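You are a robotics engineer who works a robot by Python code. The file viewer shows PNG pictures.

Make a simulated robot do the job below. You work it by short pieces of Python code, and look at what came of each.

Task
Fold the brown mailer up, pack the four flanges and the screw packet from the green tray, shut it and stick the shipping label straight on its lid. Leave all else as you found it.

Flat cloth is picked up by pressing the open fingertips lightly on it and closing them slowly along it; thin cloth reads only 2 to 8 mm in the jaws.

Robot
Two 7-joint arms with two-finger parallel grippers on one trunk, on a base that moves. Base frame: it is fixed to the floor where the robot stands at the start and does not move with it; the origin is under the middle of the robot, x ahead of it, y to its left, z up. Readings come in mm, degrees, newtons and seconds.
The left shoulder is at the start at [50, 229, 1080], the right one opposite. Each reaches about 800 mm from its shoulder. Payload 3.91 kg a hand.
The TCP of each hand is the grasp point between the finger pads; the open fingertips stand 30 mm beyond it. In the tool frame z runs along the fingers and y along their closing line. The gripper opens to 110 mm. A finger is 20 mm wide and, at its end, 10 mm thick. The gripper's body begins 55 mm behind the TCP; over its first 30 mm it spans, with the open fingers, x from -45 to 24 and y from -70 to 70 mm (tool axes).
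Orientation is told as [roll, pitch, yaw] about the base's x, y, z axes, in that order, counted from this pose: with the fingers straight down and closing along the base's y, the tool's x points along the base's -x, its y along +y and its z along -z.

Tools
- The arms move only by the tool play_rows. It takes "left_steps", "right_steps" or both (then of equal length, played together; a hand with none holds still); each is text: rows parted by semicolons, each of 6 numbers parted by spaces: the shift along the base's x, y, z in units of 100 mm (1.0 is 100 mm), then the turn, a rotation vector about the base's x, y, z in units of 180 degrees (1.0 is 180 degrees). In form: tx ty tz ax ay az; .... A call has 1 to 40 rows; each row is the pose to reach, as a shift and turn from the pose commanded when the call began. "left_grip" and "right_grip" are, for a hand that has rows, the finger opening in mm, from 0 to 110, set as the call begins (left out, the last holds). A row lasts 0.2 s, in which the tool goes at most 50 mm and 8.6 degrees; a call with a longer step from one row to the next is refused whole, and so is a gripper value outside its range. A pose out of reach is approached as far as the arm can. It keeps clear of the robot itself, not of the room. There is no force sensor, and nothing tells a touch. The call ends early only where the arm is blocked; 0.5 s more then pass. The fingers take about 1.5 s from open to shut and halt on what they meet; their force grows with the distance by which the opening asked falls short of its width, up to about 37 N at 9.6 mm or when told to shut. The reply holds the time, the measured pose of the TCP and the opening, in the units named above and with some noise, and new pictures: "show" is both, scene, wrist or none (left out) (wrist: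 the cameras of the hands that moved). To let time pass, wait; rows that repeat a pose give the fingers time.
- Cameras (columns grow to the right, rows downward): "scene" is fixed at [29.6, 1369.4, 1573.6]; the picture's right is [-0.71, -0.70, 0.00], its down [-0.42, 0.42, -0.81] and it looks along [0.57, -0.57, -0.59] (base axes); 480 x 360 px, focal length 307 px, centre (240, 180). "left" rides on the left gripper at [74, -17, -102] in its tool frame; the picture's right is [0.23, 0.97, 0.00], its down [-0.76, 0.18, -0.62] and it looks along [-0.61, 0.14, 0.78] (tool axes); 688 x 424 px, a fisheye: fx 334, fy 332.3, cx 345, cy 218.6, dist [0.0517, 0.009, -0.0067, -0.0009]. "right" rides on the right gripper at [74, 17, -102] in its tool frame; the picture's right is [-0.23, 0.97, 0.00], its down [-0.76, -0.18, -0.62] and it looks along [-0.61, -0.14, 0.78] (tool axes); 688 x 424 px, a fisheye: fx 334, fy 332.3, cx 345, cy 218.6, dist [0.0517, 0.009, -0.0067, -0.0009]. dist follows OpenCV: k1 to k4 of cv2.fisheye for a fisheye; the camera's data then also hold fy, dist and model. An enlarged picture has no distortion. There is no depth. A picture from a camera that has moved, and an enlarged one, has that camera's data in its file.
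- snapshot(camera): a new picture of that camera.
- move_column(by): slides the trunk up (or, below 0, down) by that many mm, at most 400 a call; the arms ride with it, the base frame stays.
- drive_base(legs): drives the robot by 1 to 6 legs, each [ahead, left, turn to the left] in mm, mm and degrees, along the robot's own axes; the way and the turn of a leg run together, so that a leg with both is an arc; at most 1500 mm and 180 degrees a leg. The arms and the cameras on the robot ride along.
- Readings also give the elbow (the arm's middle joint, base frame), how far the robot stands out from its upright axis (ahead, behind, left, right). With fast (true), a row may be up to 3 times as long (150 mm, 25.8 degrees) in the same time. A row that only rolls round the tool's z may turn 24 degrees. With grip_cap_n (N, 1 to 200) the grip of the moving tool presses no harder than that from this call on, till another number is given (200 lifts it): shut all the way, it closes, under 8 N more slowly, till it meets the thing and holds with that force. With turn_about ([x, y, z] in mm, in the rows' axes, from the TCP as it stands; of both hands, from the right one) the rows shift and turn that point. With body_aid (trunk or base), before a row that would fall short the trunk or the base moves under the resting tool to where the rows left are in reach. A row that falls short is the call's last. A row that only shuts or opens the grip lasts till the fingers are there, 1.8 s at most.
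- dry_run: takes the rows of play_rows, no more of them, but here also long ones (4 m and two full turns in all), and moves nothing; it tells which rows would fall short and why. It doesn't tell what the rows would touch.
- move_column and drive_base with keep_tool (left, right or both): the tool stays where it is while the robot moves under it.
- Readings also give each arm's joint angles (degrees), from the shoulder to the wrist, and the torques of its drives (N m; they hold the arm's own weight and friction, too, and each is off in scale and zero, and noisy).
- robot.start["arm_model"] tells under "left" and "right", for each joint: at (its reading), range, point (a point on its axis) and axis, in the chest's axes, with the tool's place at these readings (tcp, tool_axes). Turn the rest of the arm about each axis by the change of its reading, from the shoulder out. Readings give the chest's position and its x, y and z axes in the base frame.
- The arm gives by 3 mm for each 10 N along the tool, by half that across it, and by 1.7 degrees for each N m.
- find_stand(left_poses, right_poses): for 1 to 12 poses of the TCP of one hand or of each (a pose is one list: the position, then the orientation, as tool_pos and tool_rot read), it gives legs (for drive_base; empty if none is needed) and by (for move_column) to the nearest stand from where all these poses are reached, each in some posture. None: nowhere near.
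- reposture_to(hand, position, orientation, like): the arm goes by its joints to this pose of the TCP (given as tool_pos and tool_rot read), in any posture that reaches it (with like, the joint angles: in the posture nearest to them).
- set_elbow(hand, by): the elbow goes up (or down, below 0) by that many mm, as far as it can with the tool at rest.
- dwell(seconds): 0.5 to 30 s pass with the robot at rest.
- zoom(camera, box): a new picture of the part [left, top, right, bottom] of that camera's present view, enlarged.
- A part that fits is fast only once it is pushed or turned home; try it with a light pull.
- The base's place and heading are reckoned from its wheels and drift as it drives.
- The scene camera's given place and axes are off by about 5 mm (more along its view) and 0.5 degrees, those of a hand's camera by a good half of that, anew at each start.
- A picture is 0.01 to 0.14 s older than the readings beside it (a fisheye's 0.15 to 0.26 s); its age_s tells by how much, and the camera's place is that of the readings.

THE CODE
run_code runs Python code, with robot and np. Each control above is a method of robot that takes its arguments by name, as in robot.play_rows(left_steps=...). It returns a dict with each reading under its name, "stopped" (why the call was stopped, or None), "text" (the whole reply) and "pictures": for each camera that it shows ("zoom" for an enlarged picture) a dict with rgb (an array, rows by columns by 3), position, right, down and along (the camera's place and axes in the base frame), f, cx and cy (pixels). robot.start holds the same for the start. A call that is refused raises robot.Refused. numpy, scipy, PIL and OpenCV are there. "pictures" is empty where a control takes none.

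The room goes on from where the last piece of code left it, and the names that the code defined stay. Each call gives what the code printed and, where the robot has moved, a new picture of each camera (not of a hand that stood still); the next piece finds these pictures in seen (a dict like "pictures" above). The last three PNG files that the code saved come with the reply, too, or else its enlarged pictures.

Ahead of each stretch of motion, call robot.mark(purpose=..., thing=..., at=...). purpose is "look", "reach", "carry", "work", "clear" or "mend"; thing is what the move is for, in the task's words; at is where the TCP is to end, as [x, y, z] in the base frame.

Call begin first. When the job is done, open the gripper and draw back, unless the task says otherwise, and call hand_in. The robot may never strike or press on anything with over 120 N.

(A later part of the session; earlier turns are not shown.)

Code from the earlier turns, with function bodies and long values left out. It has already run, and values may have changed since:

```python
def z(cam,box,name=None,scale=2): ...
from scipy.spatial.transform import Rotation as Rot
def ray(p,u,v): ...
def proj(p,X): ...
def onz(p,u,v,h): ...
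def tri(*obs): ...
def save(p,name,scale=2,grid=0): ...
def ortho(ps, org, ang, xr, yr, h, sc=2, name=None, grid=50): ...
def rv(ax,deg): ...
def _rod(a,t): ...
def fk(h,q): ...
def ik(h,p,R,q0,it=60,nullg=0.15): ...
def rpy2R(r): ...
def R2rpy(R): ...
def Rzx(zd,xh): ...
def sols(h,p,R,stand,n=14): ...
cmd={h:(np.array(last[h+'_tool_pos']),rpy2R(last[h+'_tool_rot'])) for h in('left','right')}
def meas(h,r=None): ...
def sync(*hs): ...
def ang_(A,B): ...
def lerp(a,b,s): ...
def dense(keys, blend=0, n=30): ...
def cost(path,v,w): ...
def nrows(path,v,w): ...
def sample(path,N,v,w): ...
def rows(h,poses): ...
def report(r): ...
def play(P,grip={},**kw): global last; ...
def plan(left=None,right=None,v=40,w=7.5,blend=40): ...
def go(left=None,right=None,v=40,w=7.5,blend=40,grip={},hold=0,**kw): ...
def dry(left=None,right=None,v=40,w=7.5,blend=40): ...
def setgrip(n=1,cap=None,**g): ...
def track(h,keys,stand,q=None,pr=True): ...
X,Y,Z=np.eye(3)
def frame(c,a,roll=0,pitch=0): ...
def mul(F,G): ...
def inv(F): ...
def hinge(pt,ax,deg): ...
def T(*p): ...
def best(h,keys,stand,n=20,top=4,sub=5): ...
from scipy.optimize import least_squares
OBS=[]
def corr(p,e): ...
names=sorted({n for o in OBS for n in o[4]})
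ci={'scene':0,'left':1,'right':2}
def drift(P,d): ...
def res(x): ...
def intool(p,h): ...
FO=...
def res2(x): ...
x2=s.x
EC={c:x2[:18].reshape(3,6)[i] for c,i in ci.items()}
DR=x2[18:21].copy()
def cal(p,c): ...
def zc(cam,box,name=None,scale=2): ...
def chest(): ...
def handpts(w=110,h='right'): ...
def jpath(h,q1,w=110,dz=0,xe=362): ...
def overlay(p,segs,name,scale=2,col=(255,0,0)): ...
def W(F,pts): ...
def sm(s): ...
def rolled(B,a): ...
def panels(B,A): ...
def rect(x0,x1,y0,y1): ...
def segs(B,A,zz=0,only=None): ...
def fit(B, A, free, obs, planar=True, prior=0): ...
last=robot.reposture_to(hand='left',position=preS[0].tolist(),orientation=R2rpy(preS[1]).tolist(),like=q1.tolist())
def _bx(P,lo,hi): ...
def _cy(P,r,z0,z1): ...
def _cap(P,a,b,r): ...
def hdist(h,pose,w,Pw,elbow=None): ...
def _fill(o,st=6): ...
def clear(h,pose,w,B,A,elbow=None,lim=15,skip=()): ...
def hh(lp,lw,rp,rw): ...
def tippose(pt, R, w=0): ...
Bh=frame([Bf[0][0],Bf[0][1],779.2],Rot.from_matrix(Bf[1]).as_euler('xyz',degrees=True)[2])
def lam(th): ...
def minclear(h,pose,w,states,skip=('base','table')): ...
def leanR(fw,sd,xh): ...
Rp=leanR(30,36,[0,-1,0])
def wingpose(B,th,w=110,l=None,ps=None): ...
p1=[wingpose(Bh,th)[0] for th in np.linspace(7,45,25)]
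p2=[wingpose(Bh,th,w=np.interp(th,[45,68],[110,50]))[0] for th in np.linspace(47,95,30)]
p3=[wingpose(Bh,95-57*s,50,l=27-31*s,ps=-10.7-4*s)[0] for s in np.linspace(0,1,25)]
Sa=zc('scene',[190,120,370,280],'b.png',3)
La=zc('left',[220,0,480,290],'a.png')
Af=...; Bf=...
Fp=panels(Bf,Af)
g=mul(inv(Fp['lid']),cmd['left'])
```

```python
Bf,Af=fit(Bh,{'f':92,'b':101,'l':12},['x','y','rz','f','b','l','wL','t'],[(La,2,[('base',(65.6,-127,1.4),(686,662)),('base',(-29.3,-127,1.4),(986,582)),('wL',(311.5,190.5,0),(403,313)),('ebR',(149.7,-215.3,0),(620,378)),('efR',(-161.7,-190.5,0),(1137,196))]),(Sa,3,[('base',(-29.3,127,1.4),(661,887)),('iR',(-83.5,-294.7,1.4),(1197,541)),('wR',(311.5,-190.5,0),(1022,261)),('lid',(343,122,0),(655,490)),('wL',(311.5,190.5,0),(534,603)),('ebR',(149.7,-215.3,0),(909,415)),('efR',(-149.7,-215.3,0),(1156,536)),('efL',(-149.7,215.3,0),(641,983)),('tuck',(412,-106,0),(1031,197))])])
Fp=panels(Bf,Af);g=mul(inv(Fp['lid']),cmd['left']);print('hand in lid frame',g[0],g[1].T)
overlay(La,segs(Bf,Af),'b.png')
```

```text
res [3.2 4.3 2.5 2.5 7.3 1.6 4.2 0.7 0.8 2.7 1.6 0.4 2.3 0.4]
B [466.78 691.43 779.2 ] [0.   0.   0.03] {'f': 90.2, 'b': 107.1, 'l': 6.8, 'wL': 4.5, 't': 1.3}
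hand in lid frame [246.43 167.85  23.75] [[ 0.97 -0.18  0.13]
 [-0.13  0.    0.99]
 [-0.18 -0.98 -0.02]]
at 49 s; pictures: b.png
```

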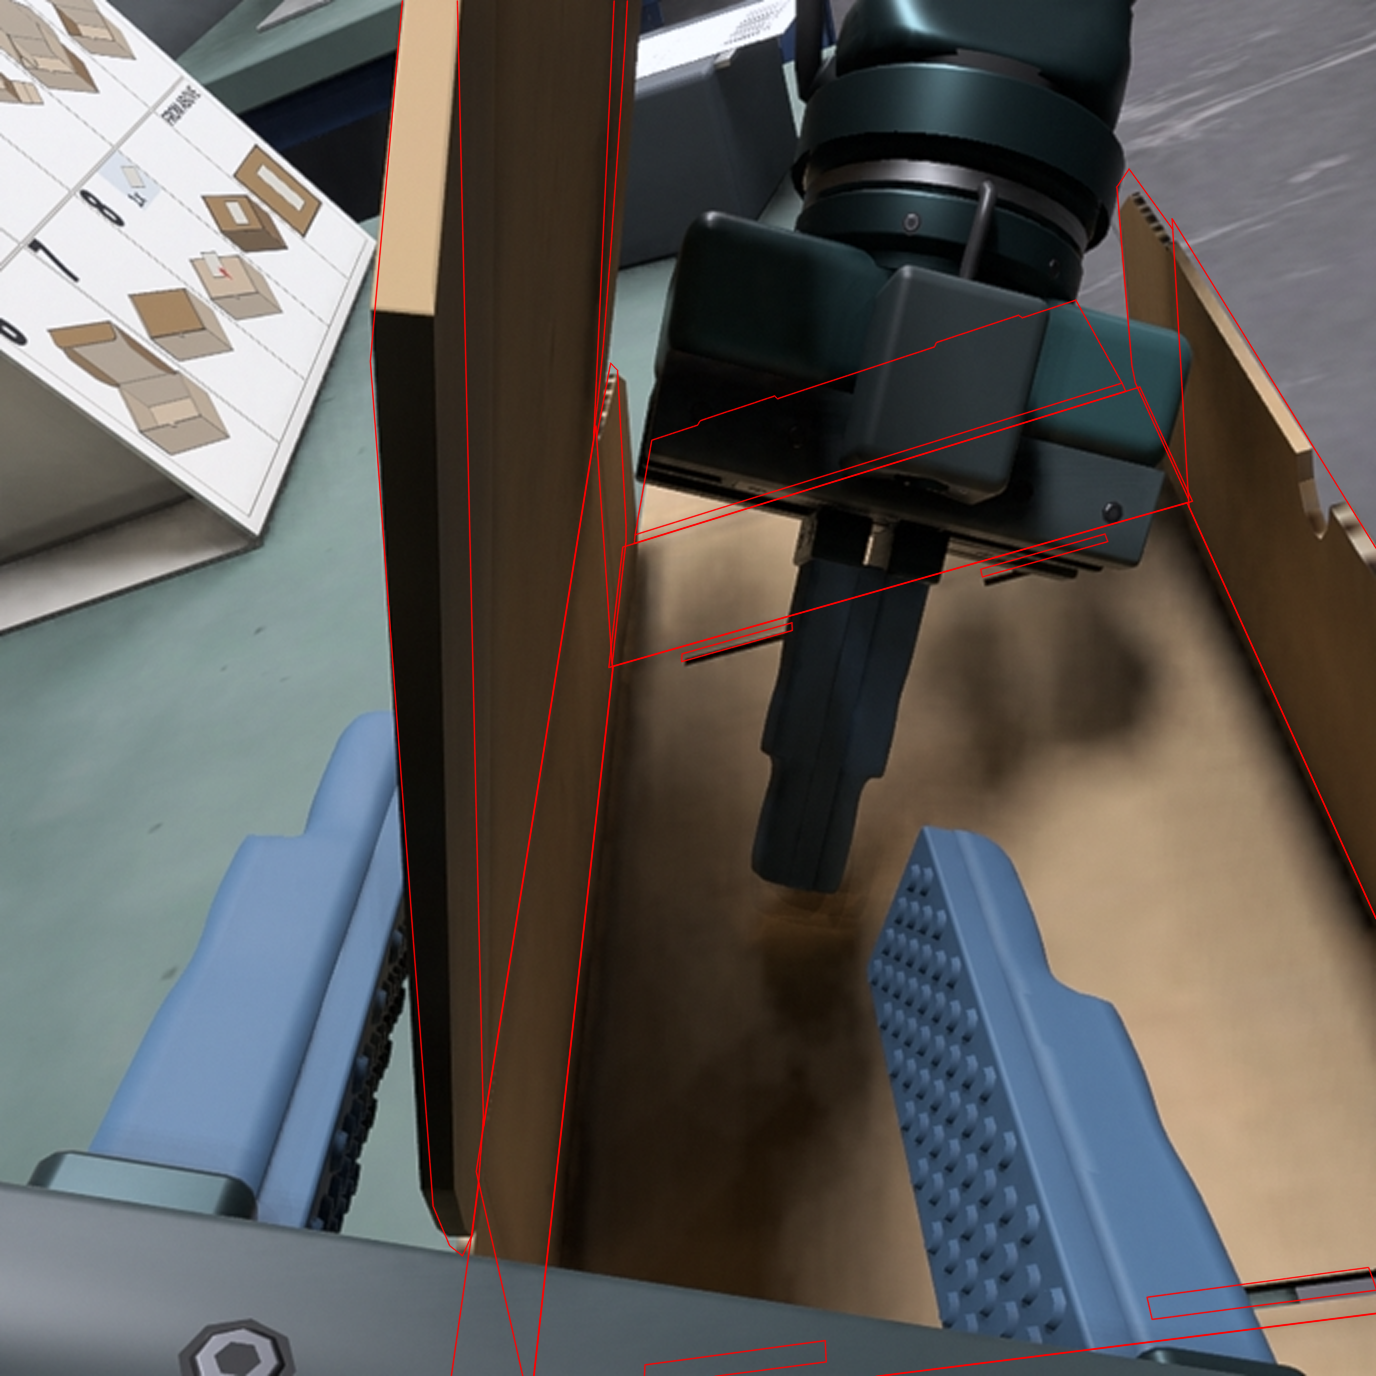

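```python
Bh=frame([465,691,779.2],0)
def tp(B,pt,R): # pose with the middle of the fingertips at pt (blank frame)
    return mul(B,(np.array(pt,float)-30*R[:,2],R))
def lean(fw,sd,yaw=0): return leanR(fw,sd,rv(Z,yaw)@[-1,0,0])
An={'f':91,'b':105,'l':9}
ex=[tp(Bh,[10,-35,50],Rp),tp(Bh,[-8,-150,95],leanR(24,38,[-.3,-1,0])),tp(Bh,[10,-262,85],leanR(12,40,[-1,-.6,0])),tp(Bh,[104,-258,55],lean(0,40))]
P=plan(right=ex,blend=45)
for g in P['right']:print(g[0].round(0),clear('right',g,0,Bh,An,lim=14))
dry(right=ex,blend=45);track('right',[cmd['right']]+ex,chest())
dd=np.array([-.18,-.984,0]);GW=(np.array([246.5,168,0]),Rzx(dd,np.cross(Z,dd)))
def lidp(b,l,G=None,B=None): return mul(panels(B or Bh,{'b':b,'l':l})['lid'],G or GW)
ob=[lidp(104+30*s,10+7*s) for s in np.linspace(0,1,15)];rb=[lidp(134-48*s,17-23*s) for s in np.linspace(0,1,20)]
dry(left=ob+rb[1:]);track('left',[cmd['left'],ob[0],ob[-1],rb[-1]],chest())
print(clear('left',ob[-1],3,Bh,{'f':91,'b':134,'l':17},lim=20),clear('right',ex[-1],0,Bh,{'f':91,'b':134,'l':17},lim=30))
```

```text
[479. 664. 820.] {'finger-base': 8, 'body-front': 12, 'body-lid': 10, 'finger-table': 11}
[468. 642. 842.] {'body-front': 13, 'body-lid': 12}
[459. 610. 862.] {'body-lid': 10, 'body-wR': 12}
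[454. 575. 877.] {'body-wR': 5}
[451. 544. 887.] {'body-wR': 1}
[451. 522. 892.] {'body-wR': 9}
[452. 504. 893.] {}
[454. 488. 893.] {}
[457. 474. 892.] {}
[460. 459. 891.] {}
[463. 446. 890.] {}
[469. 433. 888.] {}
[477. 423. 885.] {}
[490. 415. 881.] {}
[510. 412. 875.] {}
[535. 412. 867.] {}
[557. 413. 861.] {}
[569. 414. 857.] {}
18 rows: every row is in reach
   right [ 57.  49. -84. 124.  39. -48. -14.] margin 20 err 0.0 elbow [ 290.  254. 1021.] wrist [382. 539. 990.]
   right [ 54.  73. -73. 128.  77. -41. -26.] margin 16 err 0.0 elbow [ 197.  182. 1082.] wrist [ 384.  413. 1038.]
   right [ 48.  79. -63. 107. 115. -55. -11.] margin 18 err 0.0 elbow [ 170.  173. 1095.] wrist [ 440.  289. 1031.]
   right [ 54.  53. -58.  72. 109. -78.   8.] margin 37 err 0.0 elbow [ 275.  236. 1032.] wrist [ 569.  292. 1003.]
17 rows: every row is in reach
   left [  32.   55.  -45.   95.  -39.   57. -112.] margin 44 err 0.0 elbow [ 220. 1176.  985.] wrist [ 490. 1046.  958.]
   left [  -3.   42.  -13.  105.  -56.   62. -148.] margin 24 err 0.0 elbow [ 114. 1134.  904.] wrist [ 401. 1046.  890.]
   left [ 42.  38. -37.  72. -51.  77. -74.] margin 35 err 0.0 elbow [ 286. 1112.  963.] wrist [ 579. 1046.  968.]
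{'finger-lid': 13, 'body-efL': 1, 'finger-wL': 0} {}
at 49 s; pictures: scene
```

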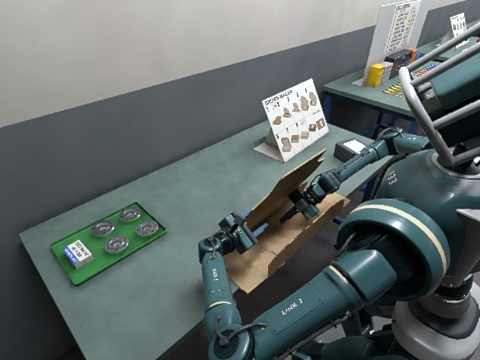

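```python
GW=(np.array([246.5,177,0]),GW[1])
ex=[tp(Bh,[8,-35,50],Rp),tp(Bh,[-22,-160,98],leanR(28,38,[0,-1,0])),tp(Bh,[5,-268,85],leanR(12,40,[-1,-.7,0])),tp(Bh,[104,-258,55],lean(0,40))]
print([clear('right',g,0,Bh,An,lim=9) for g in plan(right=ex,blend=45)['right']])
g=lidp(103.5,10)
robot.mark(purpose='work',thing='back wall and lid of the brown mailer',at=g[0].round().tolist())
c=cmd['left'];play({'left':[lerp(c,g,s) for s in(.35,.7,.95,1,1,1)]},{'left':0},grip_cap_n=36)
La=zc('left',[220,0,480,290]);overlay(La,segs(Bh,{'f':91,'b':103.5,'l':10}),'a.png',1)
```

```text
[{'finger-base': 8}, {}, {}, {}, {}, {}, {}, {}, {}, {}, {}, {}, {}, {}, {}, {}, {}, {}, {}, {}, {}]
t 50.4 stopped None
  left [503.8 866.6 927.3] err [-1.1 -1.4 -0.2] 0.3deg w 2.2 q [  40   58  -56   94  -30   55 -118]
  right [486.1 673.9 811.8] err [-0.3  0.1  4.4] 0.7deg w 0.0 q [ 65  40 -98 113  33 -40  -4]
at 50 s; pictures: scene, left, a.png
```

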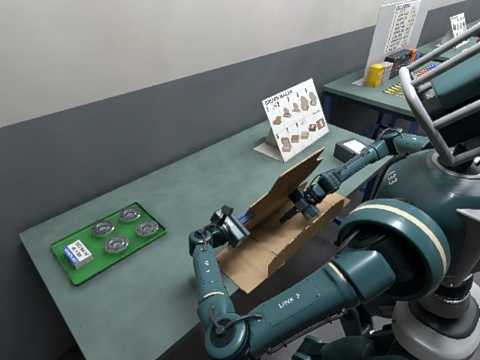

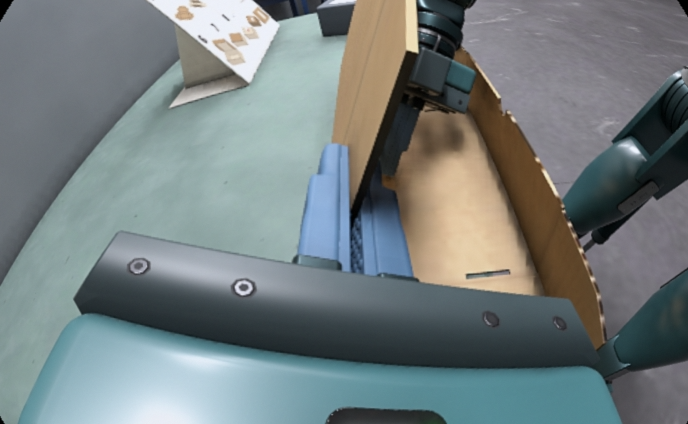

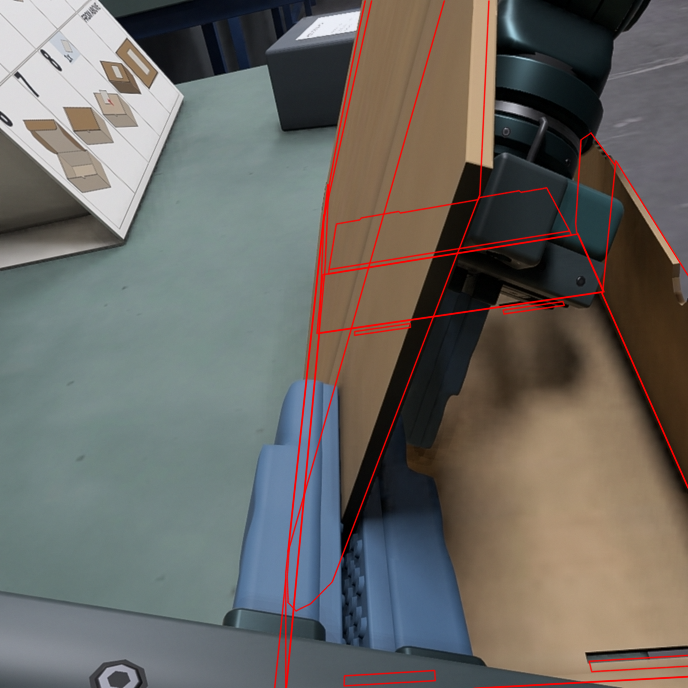

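```python
robot.mark(purpose='clear',thing='base of the brown mailer',at=ex[-1][0].round().tolist())
go(right=ex,blend=45,v=36)
Sb=zc('scene',[190,120,370,290]);overlay(Sb,segs(Bh,{'f':91,'b':103.5,'l':10}),'a.png',2)
```

```text
t 55.1 stopped None
  left [504.4 867.2 927.4] err [-0.5 -0.8 -0.1] 0.4deg w 2.2 q [  39   58  -56   94  -30   55 -118]
  right [570.5 410.8 856.2] err [ 1.5 -2.9 -1. ] 0.3deg w 0.0 q [  81   55 -103   71  136  -64   -2]
at 55 s; pictures: scene, right, a.png
```

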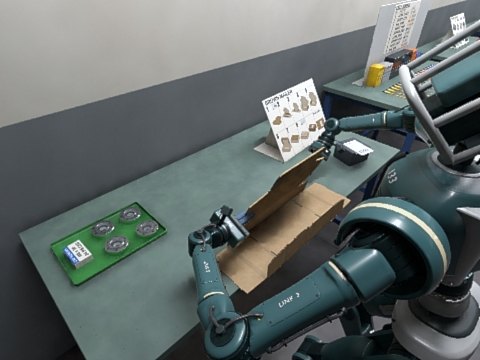

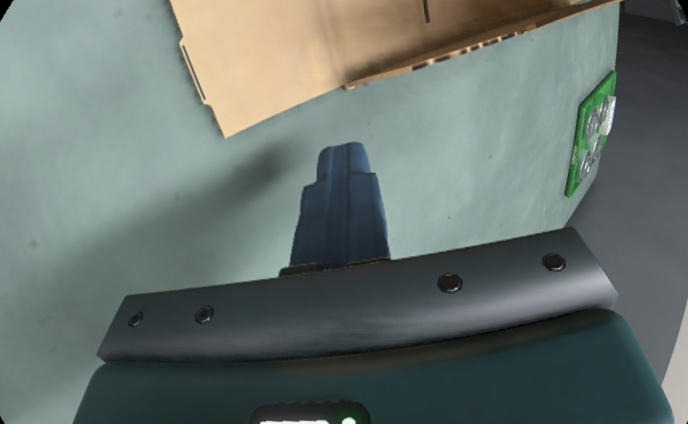

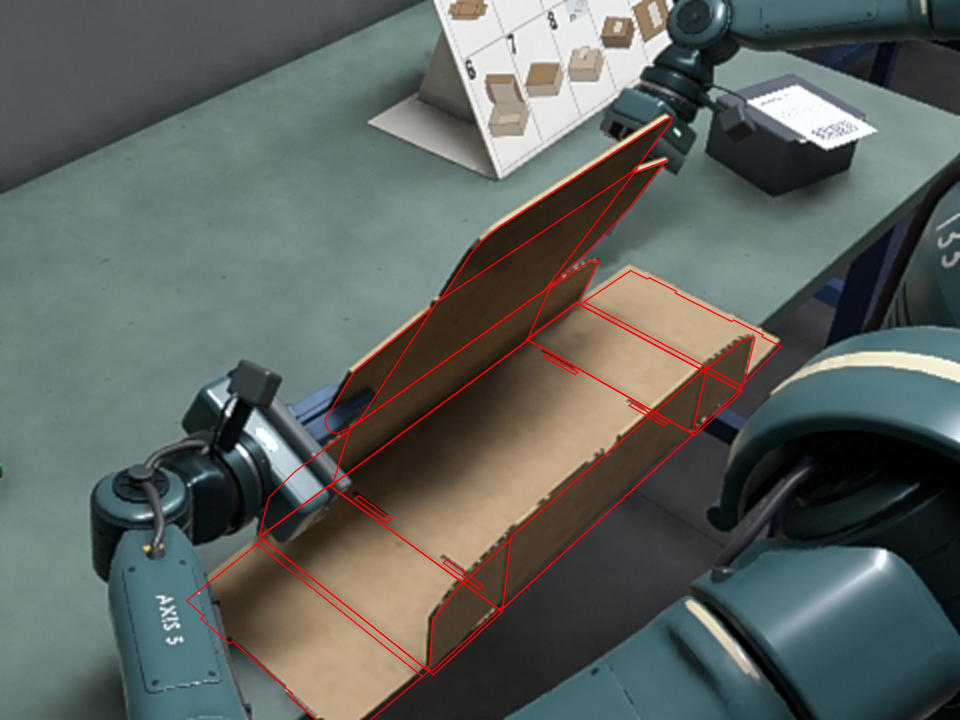

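```python
ob=[lidp(103.5+30.5*s,10+5*s) for s in np.linspace(0,1,15)]
robot.mark(purpose='work',thing='back wall and lid of the brown mailer',at=ob[-1][0].round().tolist())
go(left=ob,v=16,w=6,hold=1)
print(last['left_joint torques'])
Sb=zc('scene',[190,140,370,290]);overlay(Sb,segs(Bh,{'f':91,'b':134,'l':15}),'a.png',3)
Rb=zc('right',[200,0,640,200]);overlay(Rb,segs(Bh,{'f':91,'b':134,'l':15}),'b.png',2)
```

```text
t 57.4 stopped None
  left [432.9 868.  877.1] err [0.2 0.  1. ] 0.5deg w 2.2 q [  12   61  -40  105  -29   48 -165]
  right [570.4 411.  856.7] err [ 1.4 -2.7 -0.5] 0.1deg w 0.0 q [  82   55 -103   71  135  -64   -2]
[6.02, 6.26, 3.96, 1.27, 0.29, 0.23, -0.08]
at 57 s; pictures: scene, left, a.png, b.png
```

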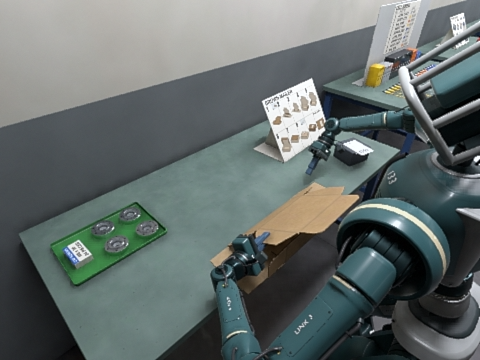

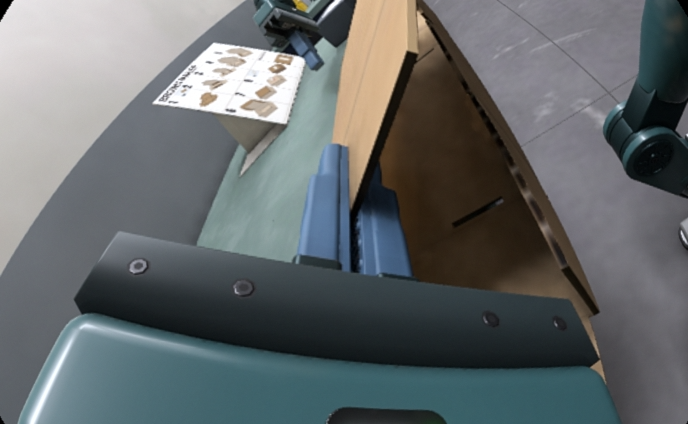

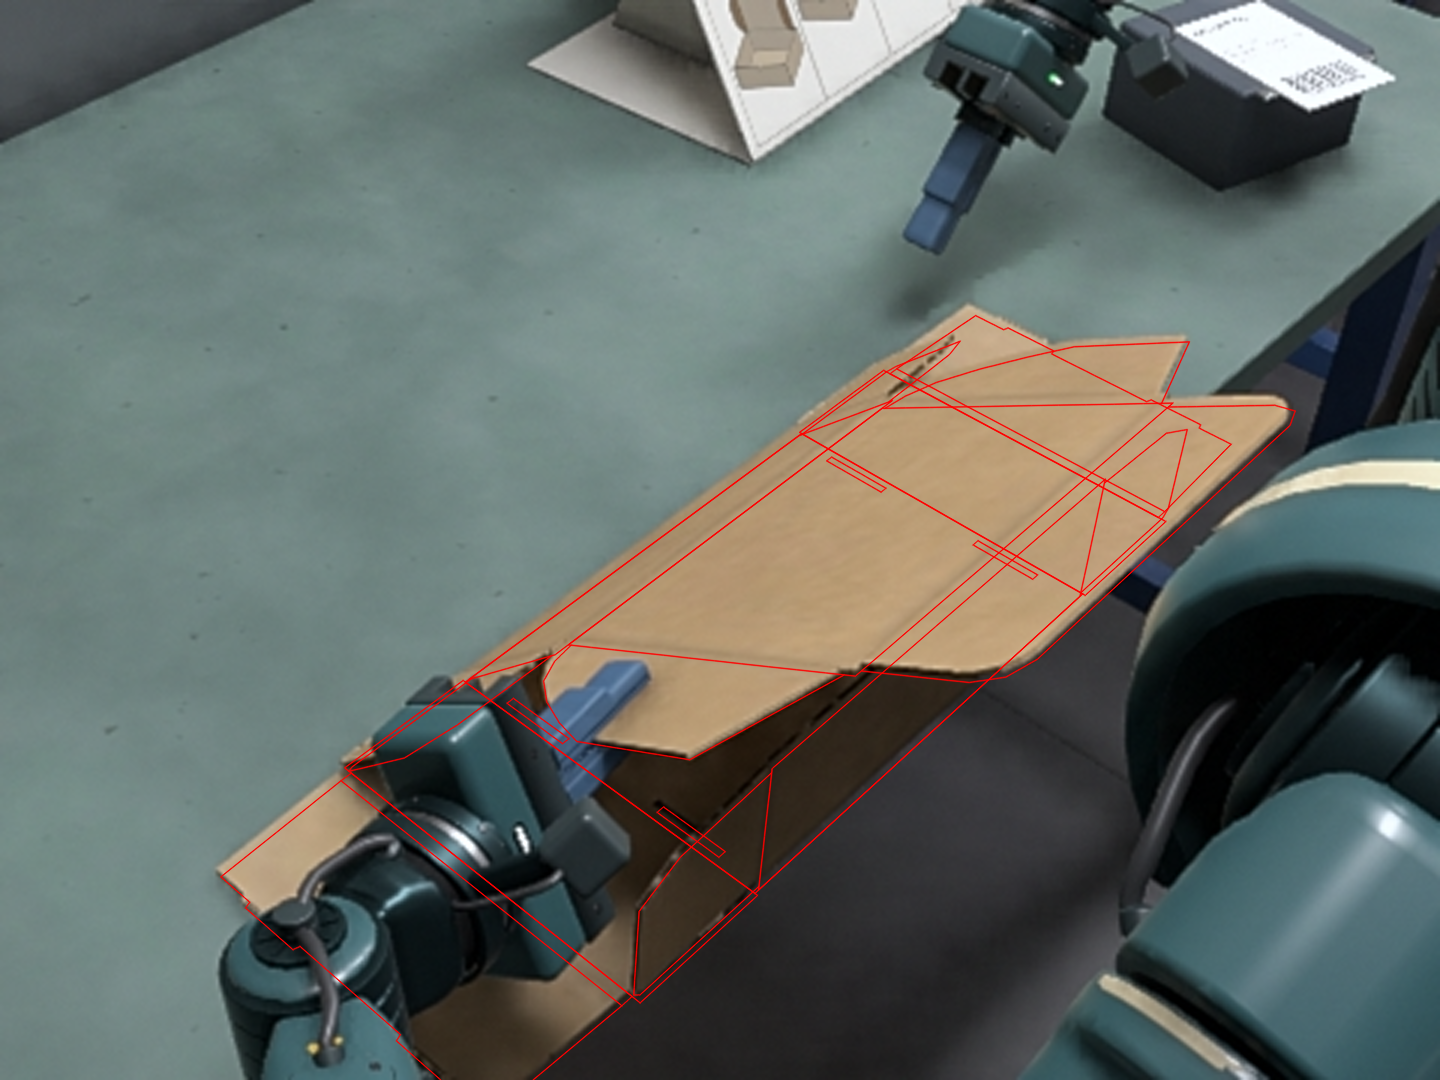

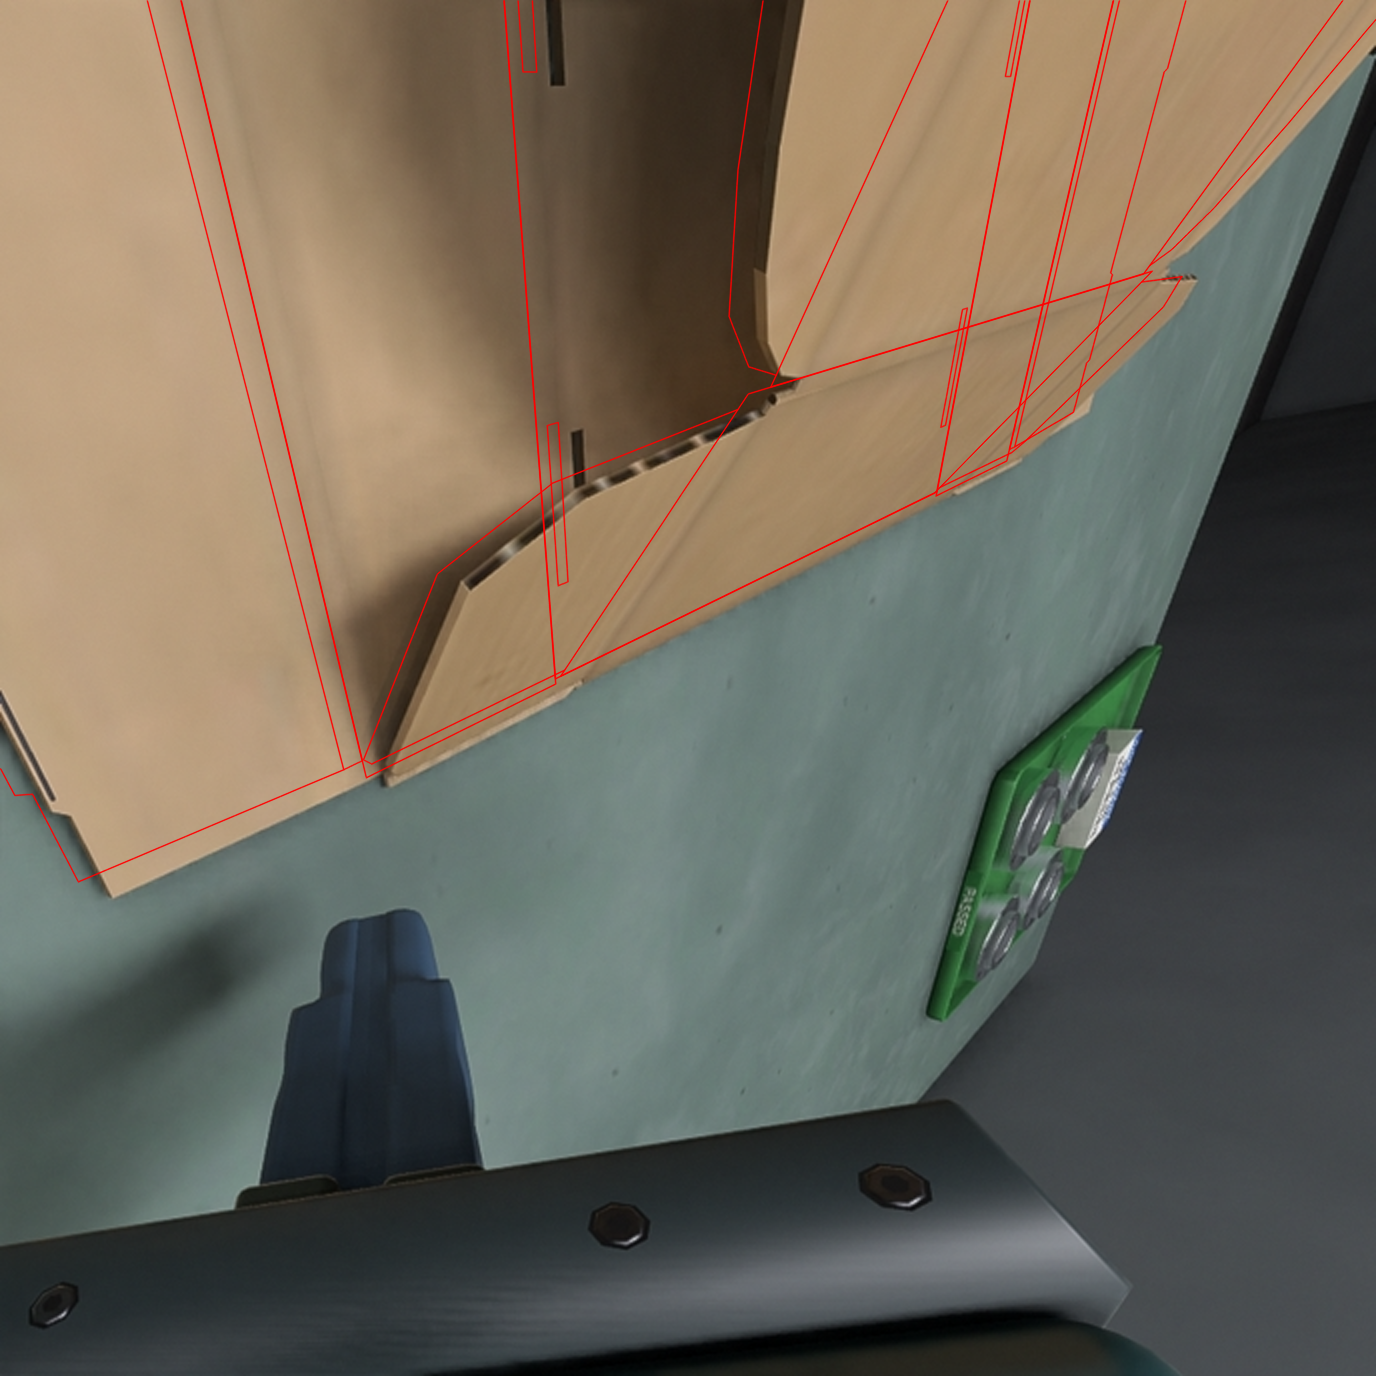

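```python
rb=[lidp(134-47*s,15-22*s) for s in np.linspace(0,1,20)]
go(left=rb,v=24,w=7.5)
setgrip(left=50)
A={'f':91,'b':87,'l':-7}
Sb=zc('scene',[190,110,390,290]);overlay(Sb,segs(Bh,A),'a.png',3)
Rb=zc('right',[160,0,600,200],'b.png');La=zc('left',[220,0,600,290],'c.png')
```

```text
t 60.0 stopped None
  left [571.5 867.9 936.2] err [-0.7 -0.1  1.3] 0.2deg w 2.2 q [ 53  46 -60  72 -32  70 -84]
  right [570.3 411.  856.6] err [ 1.3 -2.7 -0.6] 0.1deg w 0.0 q [  82   55 -103   71  135  -64   -2]
t 60.9 stopped None
  left [571.8 868.6 934.6] err [-0.4  0.6 -0.3] 0.1deg w 50.5 q [ 53  46 -60  72 -32  70 -83]
  right [570.4 411.  856.5] err [ 1.4 -2.7 -0.7] 0.1deg w 0.0 q [  82   55 -103   71  135  -64   -2]
at 61 s; pictures: scene, left, a.png, b.png, c.png
```

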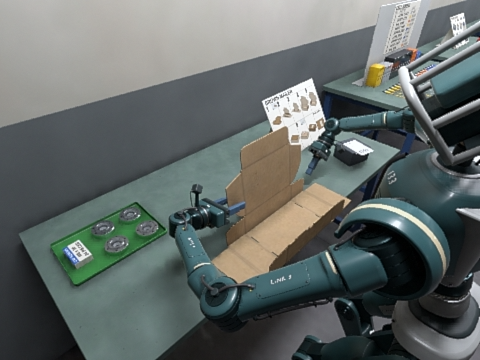

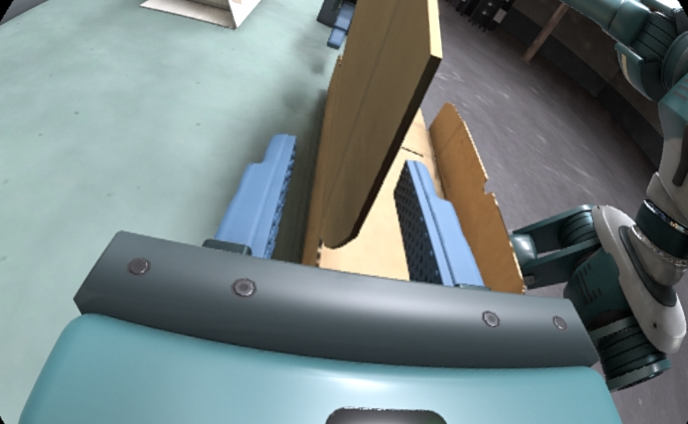

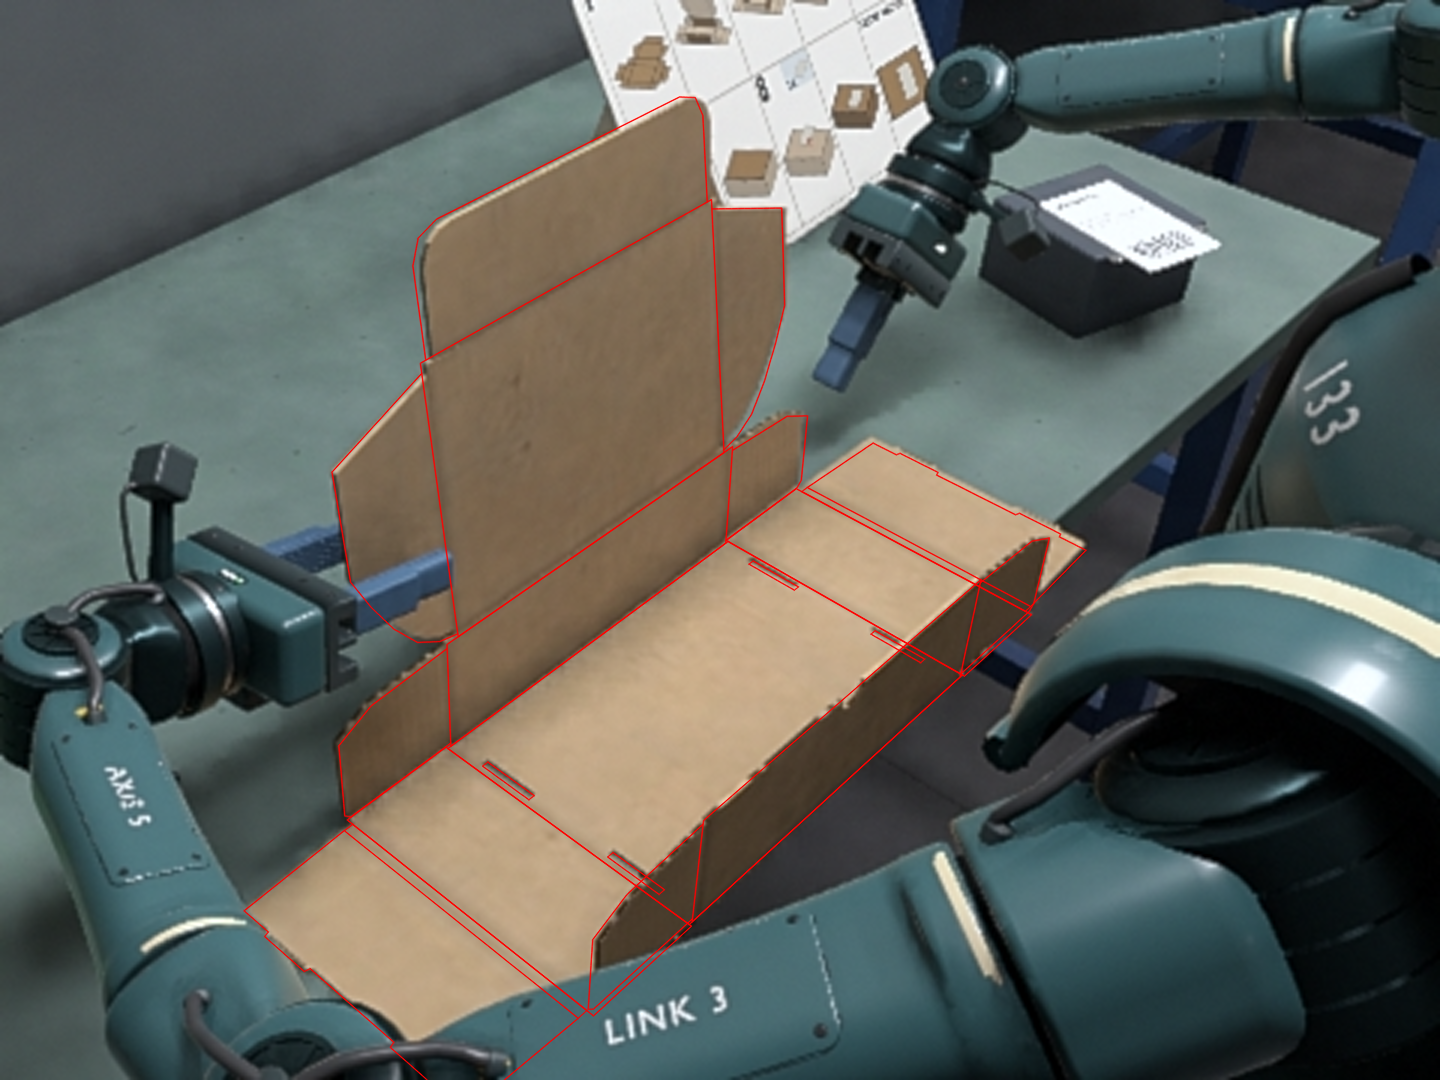

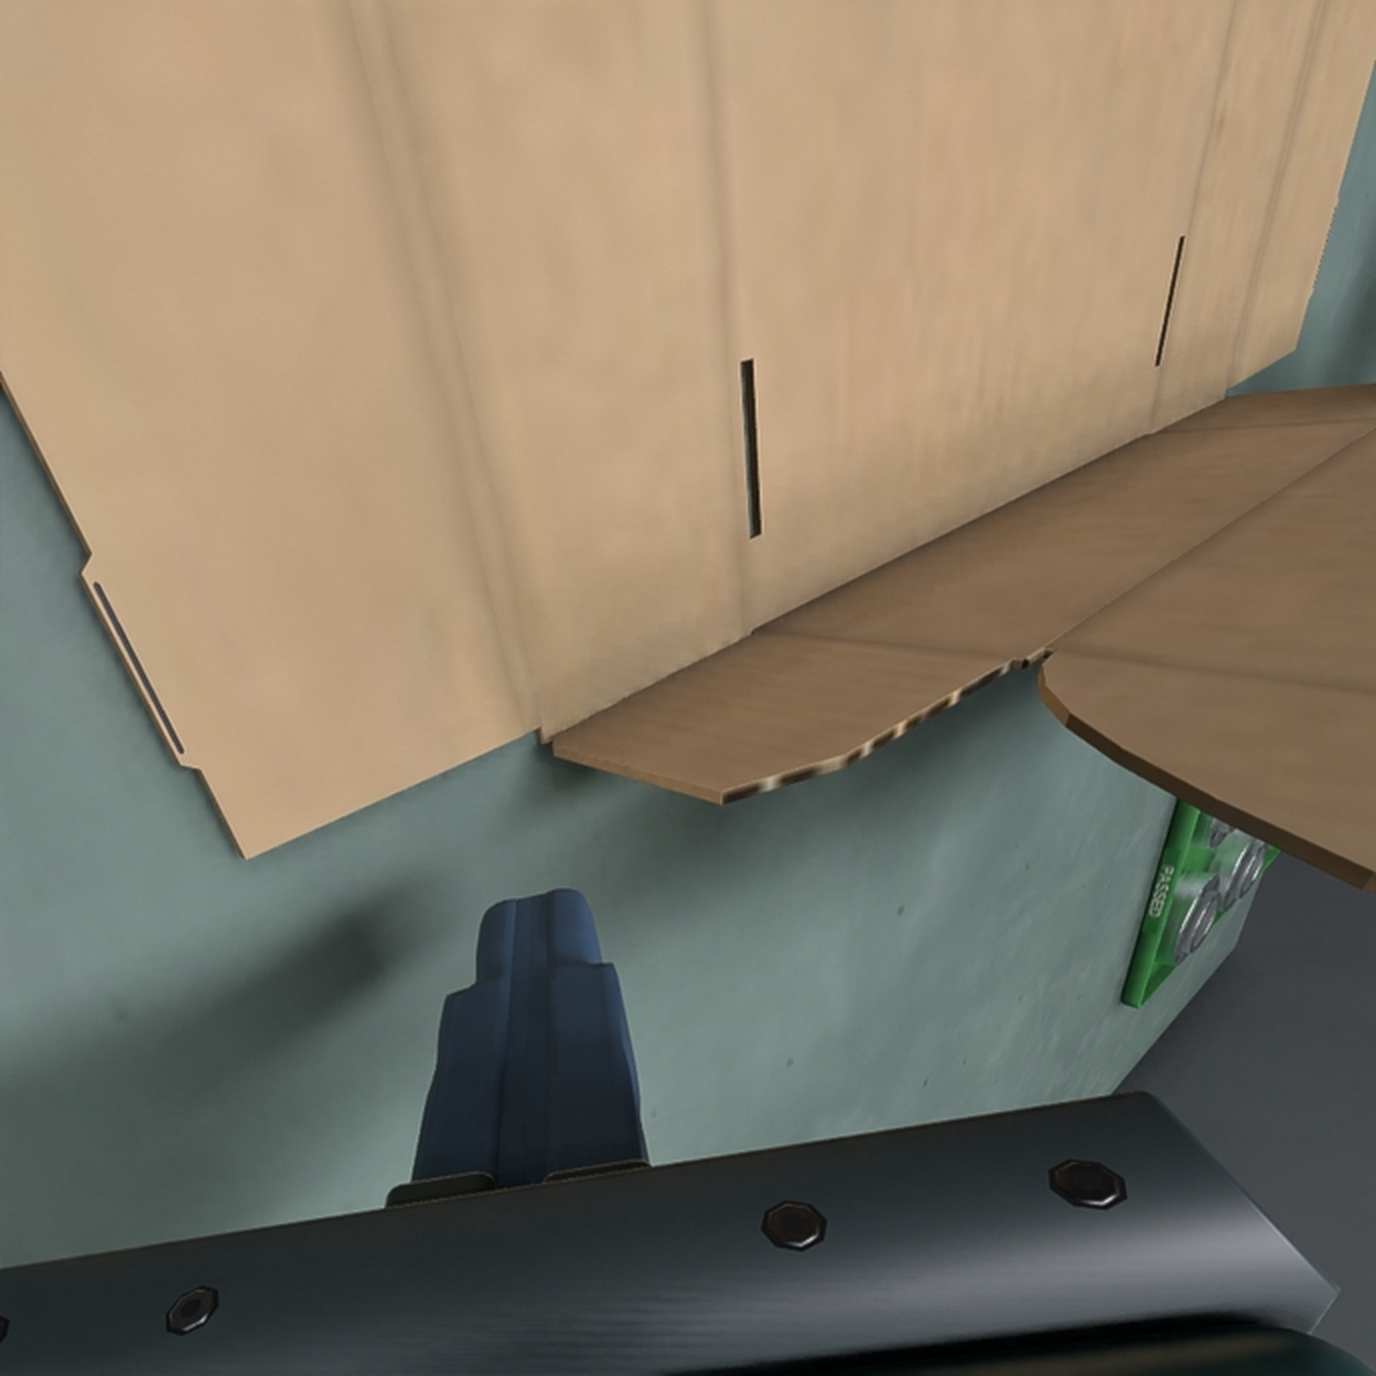

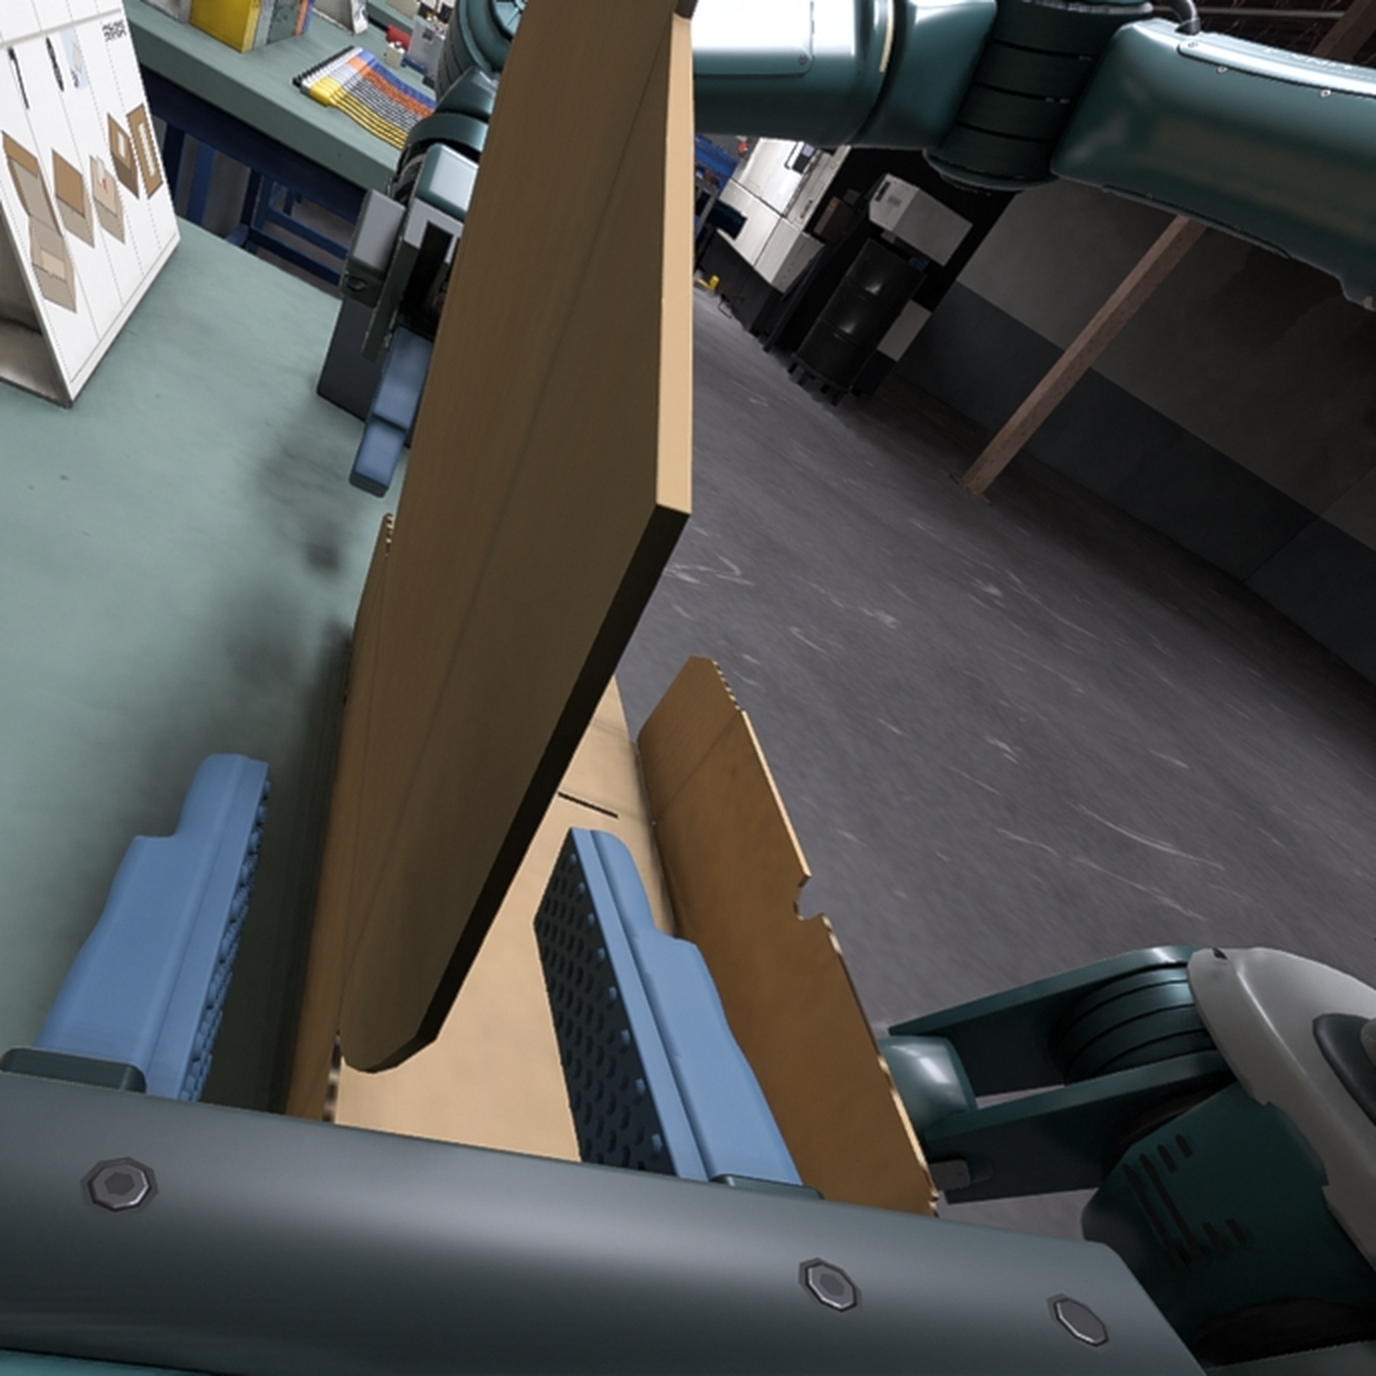

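```python
oR=(Rb,2,[('base',(29.3,-127,1.4),(747,360)),('base',(65.6,-127,1.4),(756,536)),('base',(29.3,127,1.4),(1182,238)),('base',(65.6,127,1.4),(1158,364)),('iR',(83.5,-294.7,1.4),(247,857)),('iL',(83.5,294.7,1.4),(1295,349)),('ebR',(149.7,-215.3,0),(722,798)),('ebR',(161.7,-190.5,0),(842,761))])
oL=(La,2,[('wL',(311.5,190.5,0),(675,510)),('base',(-65.6,-127,1.4),(617,815)),('efR',(-149.7,-215.3,1.4),(693,657)),('ebR',(161.7,-190.5,0),(389,516)),('front',(-167.5,-11,1.4),(805,878))])
oS=(Sb,3,[('base',(65.6,127,1.4),(487,764)),('base',(29.3,127,1.4),(530,796)),('base',(-29.3,127,1.4),(611,853)),('base',(65.6,-127,1.4),(750,560)),('base',(29.3,-127,1.4),(793,585)),('iR',(83.5,-294.7,1.4),(871,437)),('iR',(-83.5,-294.7,1.4),(1085,541)),('iL',(83.5,294.7,1.4),(245,909)),('wR',(311.5,-190.5,0),(784,209)),('wL',(311.5,190.5,0),(335,473)),('lid',(343,122,0),(428,363)),('ebL',(149.7,215.3,0),(337,742)),('efL',(-149.7,215.3,0),(597,940)),('efR',(-149.7,-215.3,0),(1049,539))])
for o in([oR],[oL],[oS],[oR,oL,oS]): Bf,Af=fit(Bh,{'f':91,'b':87,'l':-4},['x','y','rz','f','b','l'],o)
```

```text
res [1.1 0.4 2.  2.1 2.2 2.7 0.4 0.4]
B [464.4  697.94 779.2 ] [0.   0.   0.34] {'f': 91.0, 'b': 82.5, 'l': -4.0}
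res [0.6 1.  0.4 1.6 0.6]
B [462.35 687.47 779.2 ] [ 0.    0.   -0.05] {'f': 89.3, 'b': 82.6, 'l': 2.1}
res [1.7 1.2 0.8 0.7 1.2 1.8 3.2 0.2 1.1 0.9 1.1 0.8 0.4 1.7]
B [465.87 690.14 779.2 ] [0.   0.   0.33] {'f': 89.3, 'b': 84.5, 'l': -1.7}
res [4.1 3.8 3.9 4.1 3.5 4.2 3.6 2.8 2.2 3.5 2.7 0.8 1.5 1.6 1.2 1.  1.1 1.6 3.1 4.5 2.  0.2 1.9 2.5 2.6 2.  0.6]
B [464.74 692.15 779.2 ] [0.   0.   0.36] {'f': 89.1, 'b': 84.7, 'l': -1.9}
at 61 s; pictures: none, as the robot has not moved
```

```python
def uncal(q,c):
    # raw camera data back from a calibrated picture
    p=dict(q)
    if c=='scene':
        Rz=rv(Z,-DR[2]);p['position']=Rz@(q['position']-[55+DR[0],700+DR[1],0])+[55,700,0]
        for k in('right','down','along'):p[k]=Rz@q[k]
    e=EC[c];A=np.c_[p['right'],p['down'],p['along']]@Rot.from_rotvec(np.radians(e[3:])).as_matrix().T
    p['right'],p['down'],p['along']=A.T;p['position']=p['position']-A@e[:3];return p
ST=[dict(B=Bh,A={'f':89,'b':84,'l':-2},free=['f','b','l'],obs=[('right',uncal(oR[0],'right'),)+oR[1:],('left',uncal(oL[0],'left'))+oL[1:],('scene',uncal(oS[0],'scene'))+oS[1:]])]
hand_views=sorted({(o[1],o[2]) for o in OBS if o[1]!='scene'})
def bundle():
    nP=len(names)*3;nV=len(hand_views)+sum(1 for s in ST for o in s['obs'] if o[0]!='scene');nS=sum(3+len(s['free']) for s in ST)
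    def rs(x):
        E=x[:18].reshape(3,6);d=x[18:21];h=x[21];f3=x[22:25];i=25
        Pq=dict(zip(names,x[i:i+nP].reshape(-1,3)));i+=nP;V=x[i:i+6*nV].reshape(-1,6);i+=6*nV;r=[]
        def add(q,sc,uv,P,sg):
            o,dd=ray(q,uv[0]/sc,uv[1]/sc);v=P-o;r.extend((v-dd*(v@dd))/sg)
        for p,c,ep,sc,ob in OBS:
            q=corr(p,E[ci[c]]+(V[hand_views.index((c,ep))] if c!='scene' else 0))
            for n,uv in ob.items(): add(q,sc,uv,drift(Pq[n],d) if ep else Pq[n],.8 if c=='scene' else .5)
        r+=[(Pq[n][2]-h)/0.2 for n in names if not n.startswith('lab')];vi=len(hand_views)
        for s in ST:
            B=(s['B'][0]*[1,1,0]+[x[i],x[i+1],h-1.4],rv(Z,x[i+2])@s['B'][1]);A=dict(s['A']);i+=3
            for k in s['free']:A[k]=A.get(k,0)+x[i];i+=1
            F=panels(B,A);s['fit']=(B,A)
            for c,p,sc,L in s['obs']:
                if c=='scene':
                    q=corr(p,E[0]);q['position']=drift(q['position'],d)
                    for k in('right','down','along'):q[k]=rv(Z,d[2])@q[k]
                else:q=corr(p,E[ci[c]]+V[vi]);vi+=1
                for k,pt,uv in L:add(q,sc,uv,W(F[k],pt),1.0)
        for p,c,pts in FO:
            q=corr(intool(p,c),E[ci[c]])
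            for k,uv in pts.items():add(q,2,uv,np.array([k[0]*f3[0],k[1]*f3[1],f3[2]]),.4)
        r+=list(E[0]/[4,4,6,.4,.4,.4])+list(E[1]/[2,2,2.5,.25,.25,.25])+list(E[2]/[2,2,2.5,.25,.25,.25])+list(d/[8,8,.6])+list((f3-[10,55.5,29.5])/1)+list((V/[.8,.8,.8,.12,.12,.12]).ravel())+[(h-780.6)/1.]
        return np.array(r)
    x0=np.r_[x2[:22],x2[-3:],x2[22:-3],np.zeros(6*nV+nS)]
    s=least_squares(rs,x0);rs(s.x);x=s.x
    print('rms',np.sqrt(np.mean(s.fun**2)));print(x[:18].reshape(3,6),x[18:25]);print(x[25+nP:25+nP+6*nV].reshape(-1,6))
    for t in ST:print(t['fit'][0][0],t['fit'][1])
    return x
x3=bundle();print(EC,DR)
```

```text
rms 0.4528981192624868
[[ 2.8  -1.13  5.82  0.08 -0.03 -0.15]
 [-0.96  0.94  1.24  0.14 -0.18  0.06]
 [ 0.35  1.54  0.31 -0.13 -0.2  -0.24]] [  1.34   6.72   0.26 782.24   9.48  55.87  29.35]
[[ 0.41 -0.18  0.14  0.04  0.02  0.03]
 [ 0.33  0.27  0.52 -0.03  0.03  0.01]
 [-0.12  0.17  0.09 -0.04 -0.05 -0.  ]
 [ 0.07 -0.38 -0.79  0.07  0.05 -0.05]
 [-1.26  0.35  0.26 -0.06 -0.13 -0.08]
 [-0.22  0.24 -0.11  0.01 -0.05 -0.  ]]
[463.87 692.25 780.84] {'f': np.float64(89.69936292210986), 'b': np.float64(84.05549923828691), 'l': np.float64(-1.0701745161252085)}
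{'scene': array([ 4.28, -0.03,  5.73,  0.13, -0.13, -0.12]), 'left': array([-1.08,  0.61,  2.09,  0.09, -0.13, -0.02]), 'right': array([ 0.79,  1.42,  0.31, -0.17, -0.36, -0.15])} [1.7  6.41 0.15]
at 61 s; pictures: none, as the robot has not moved
```

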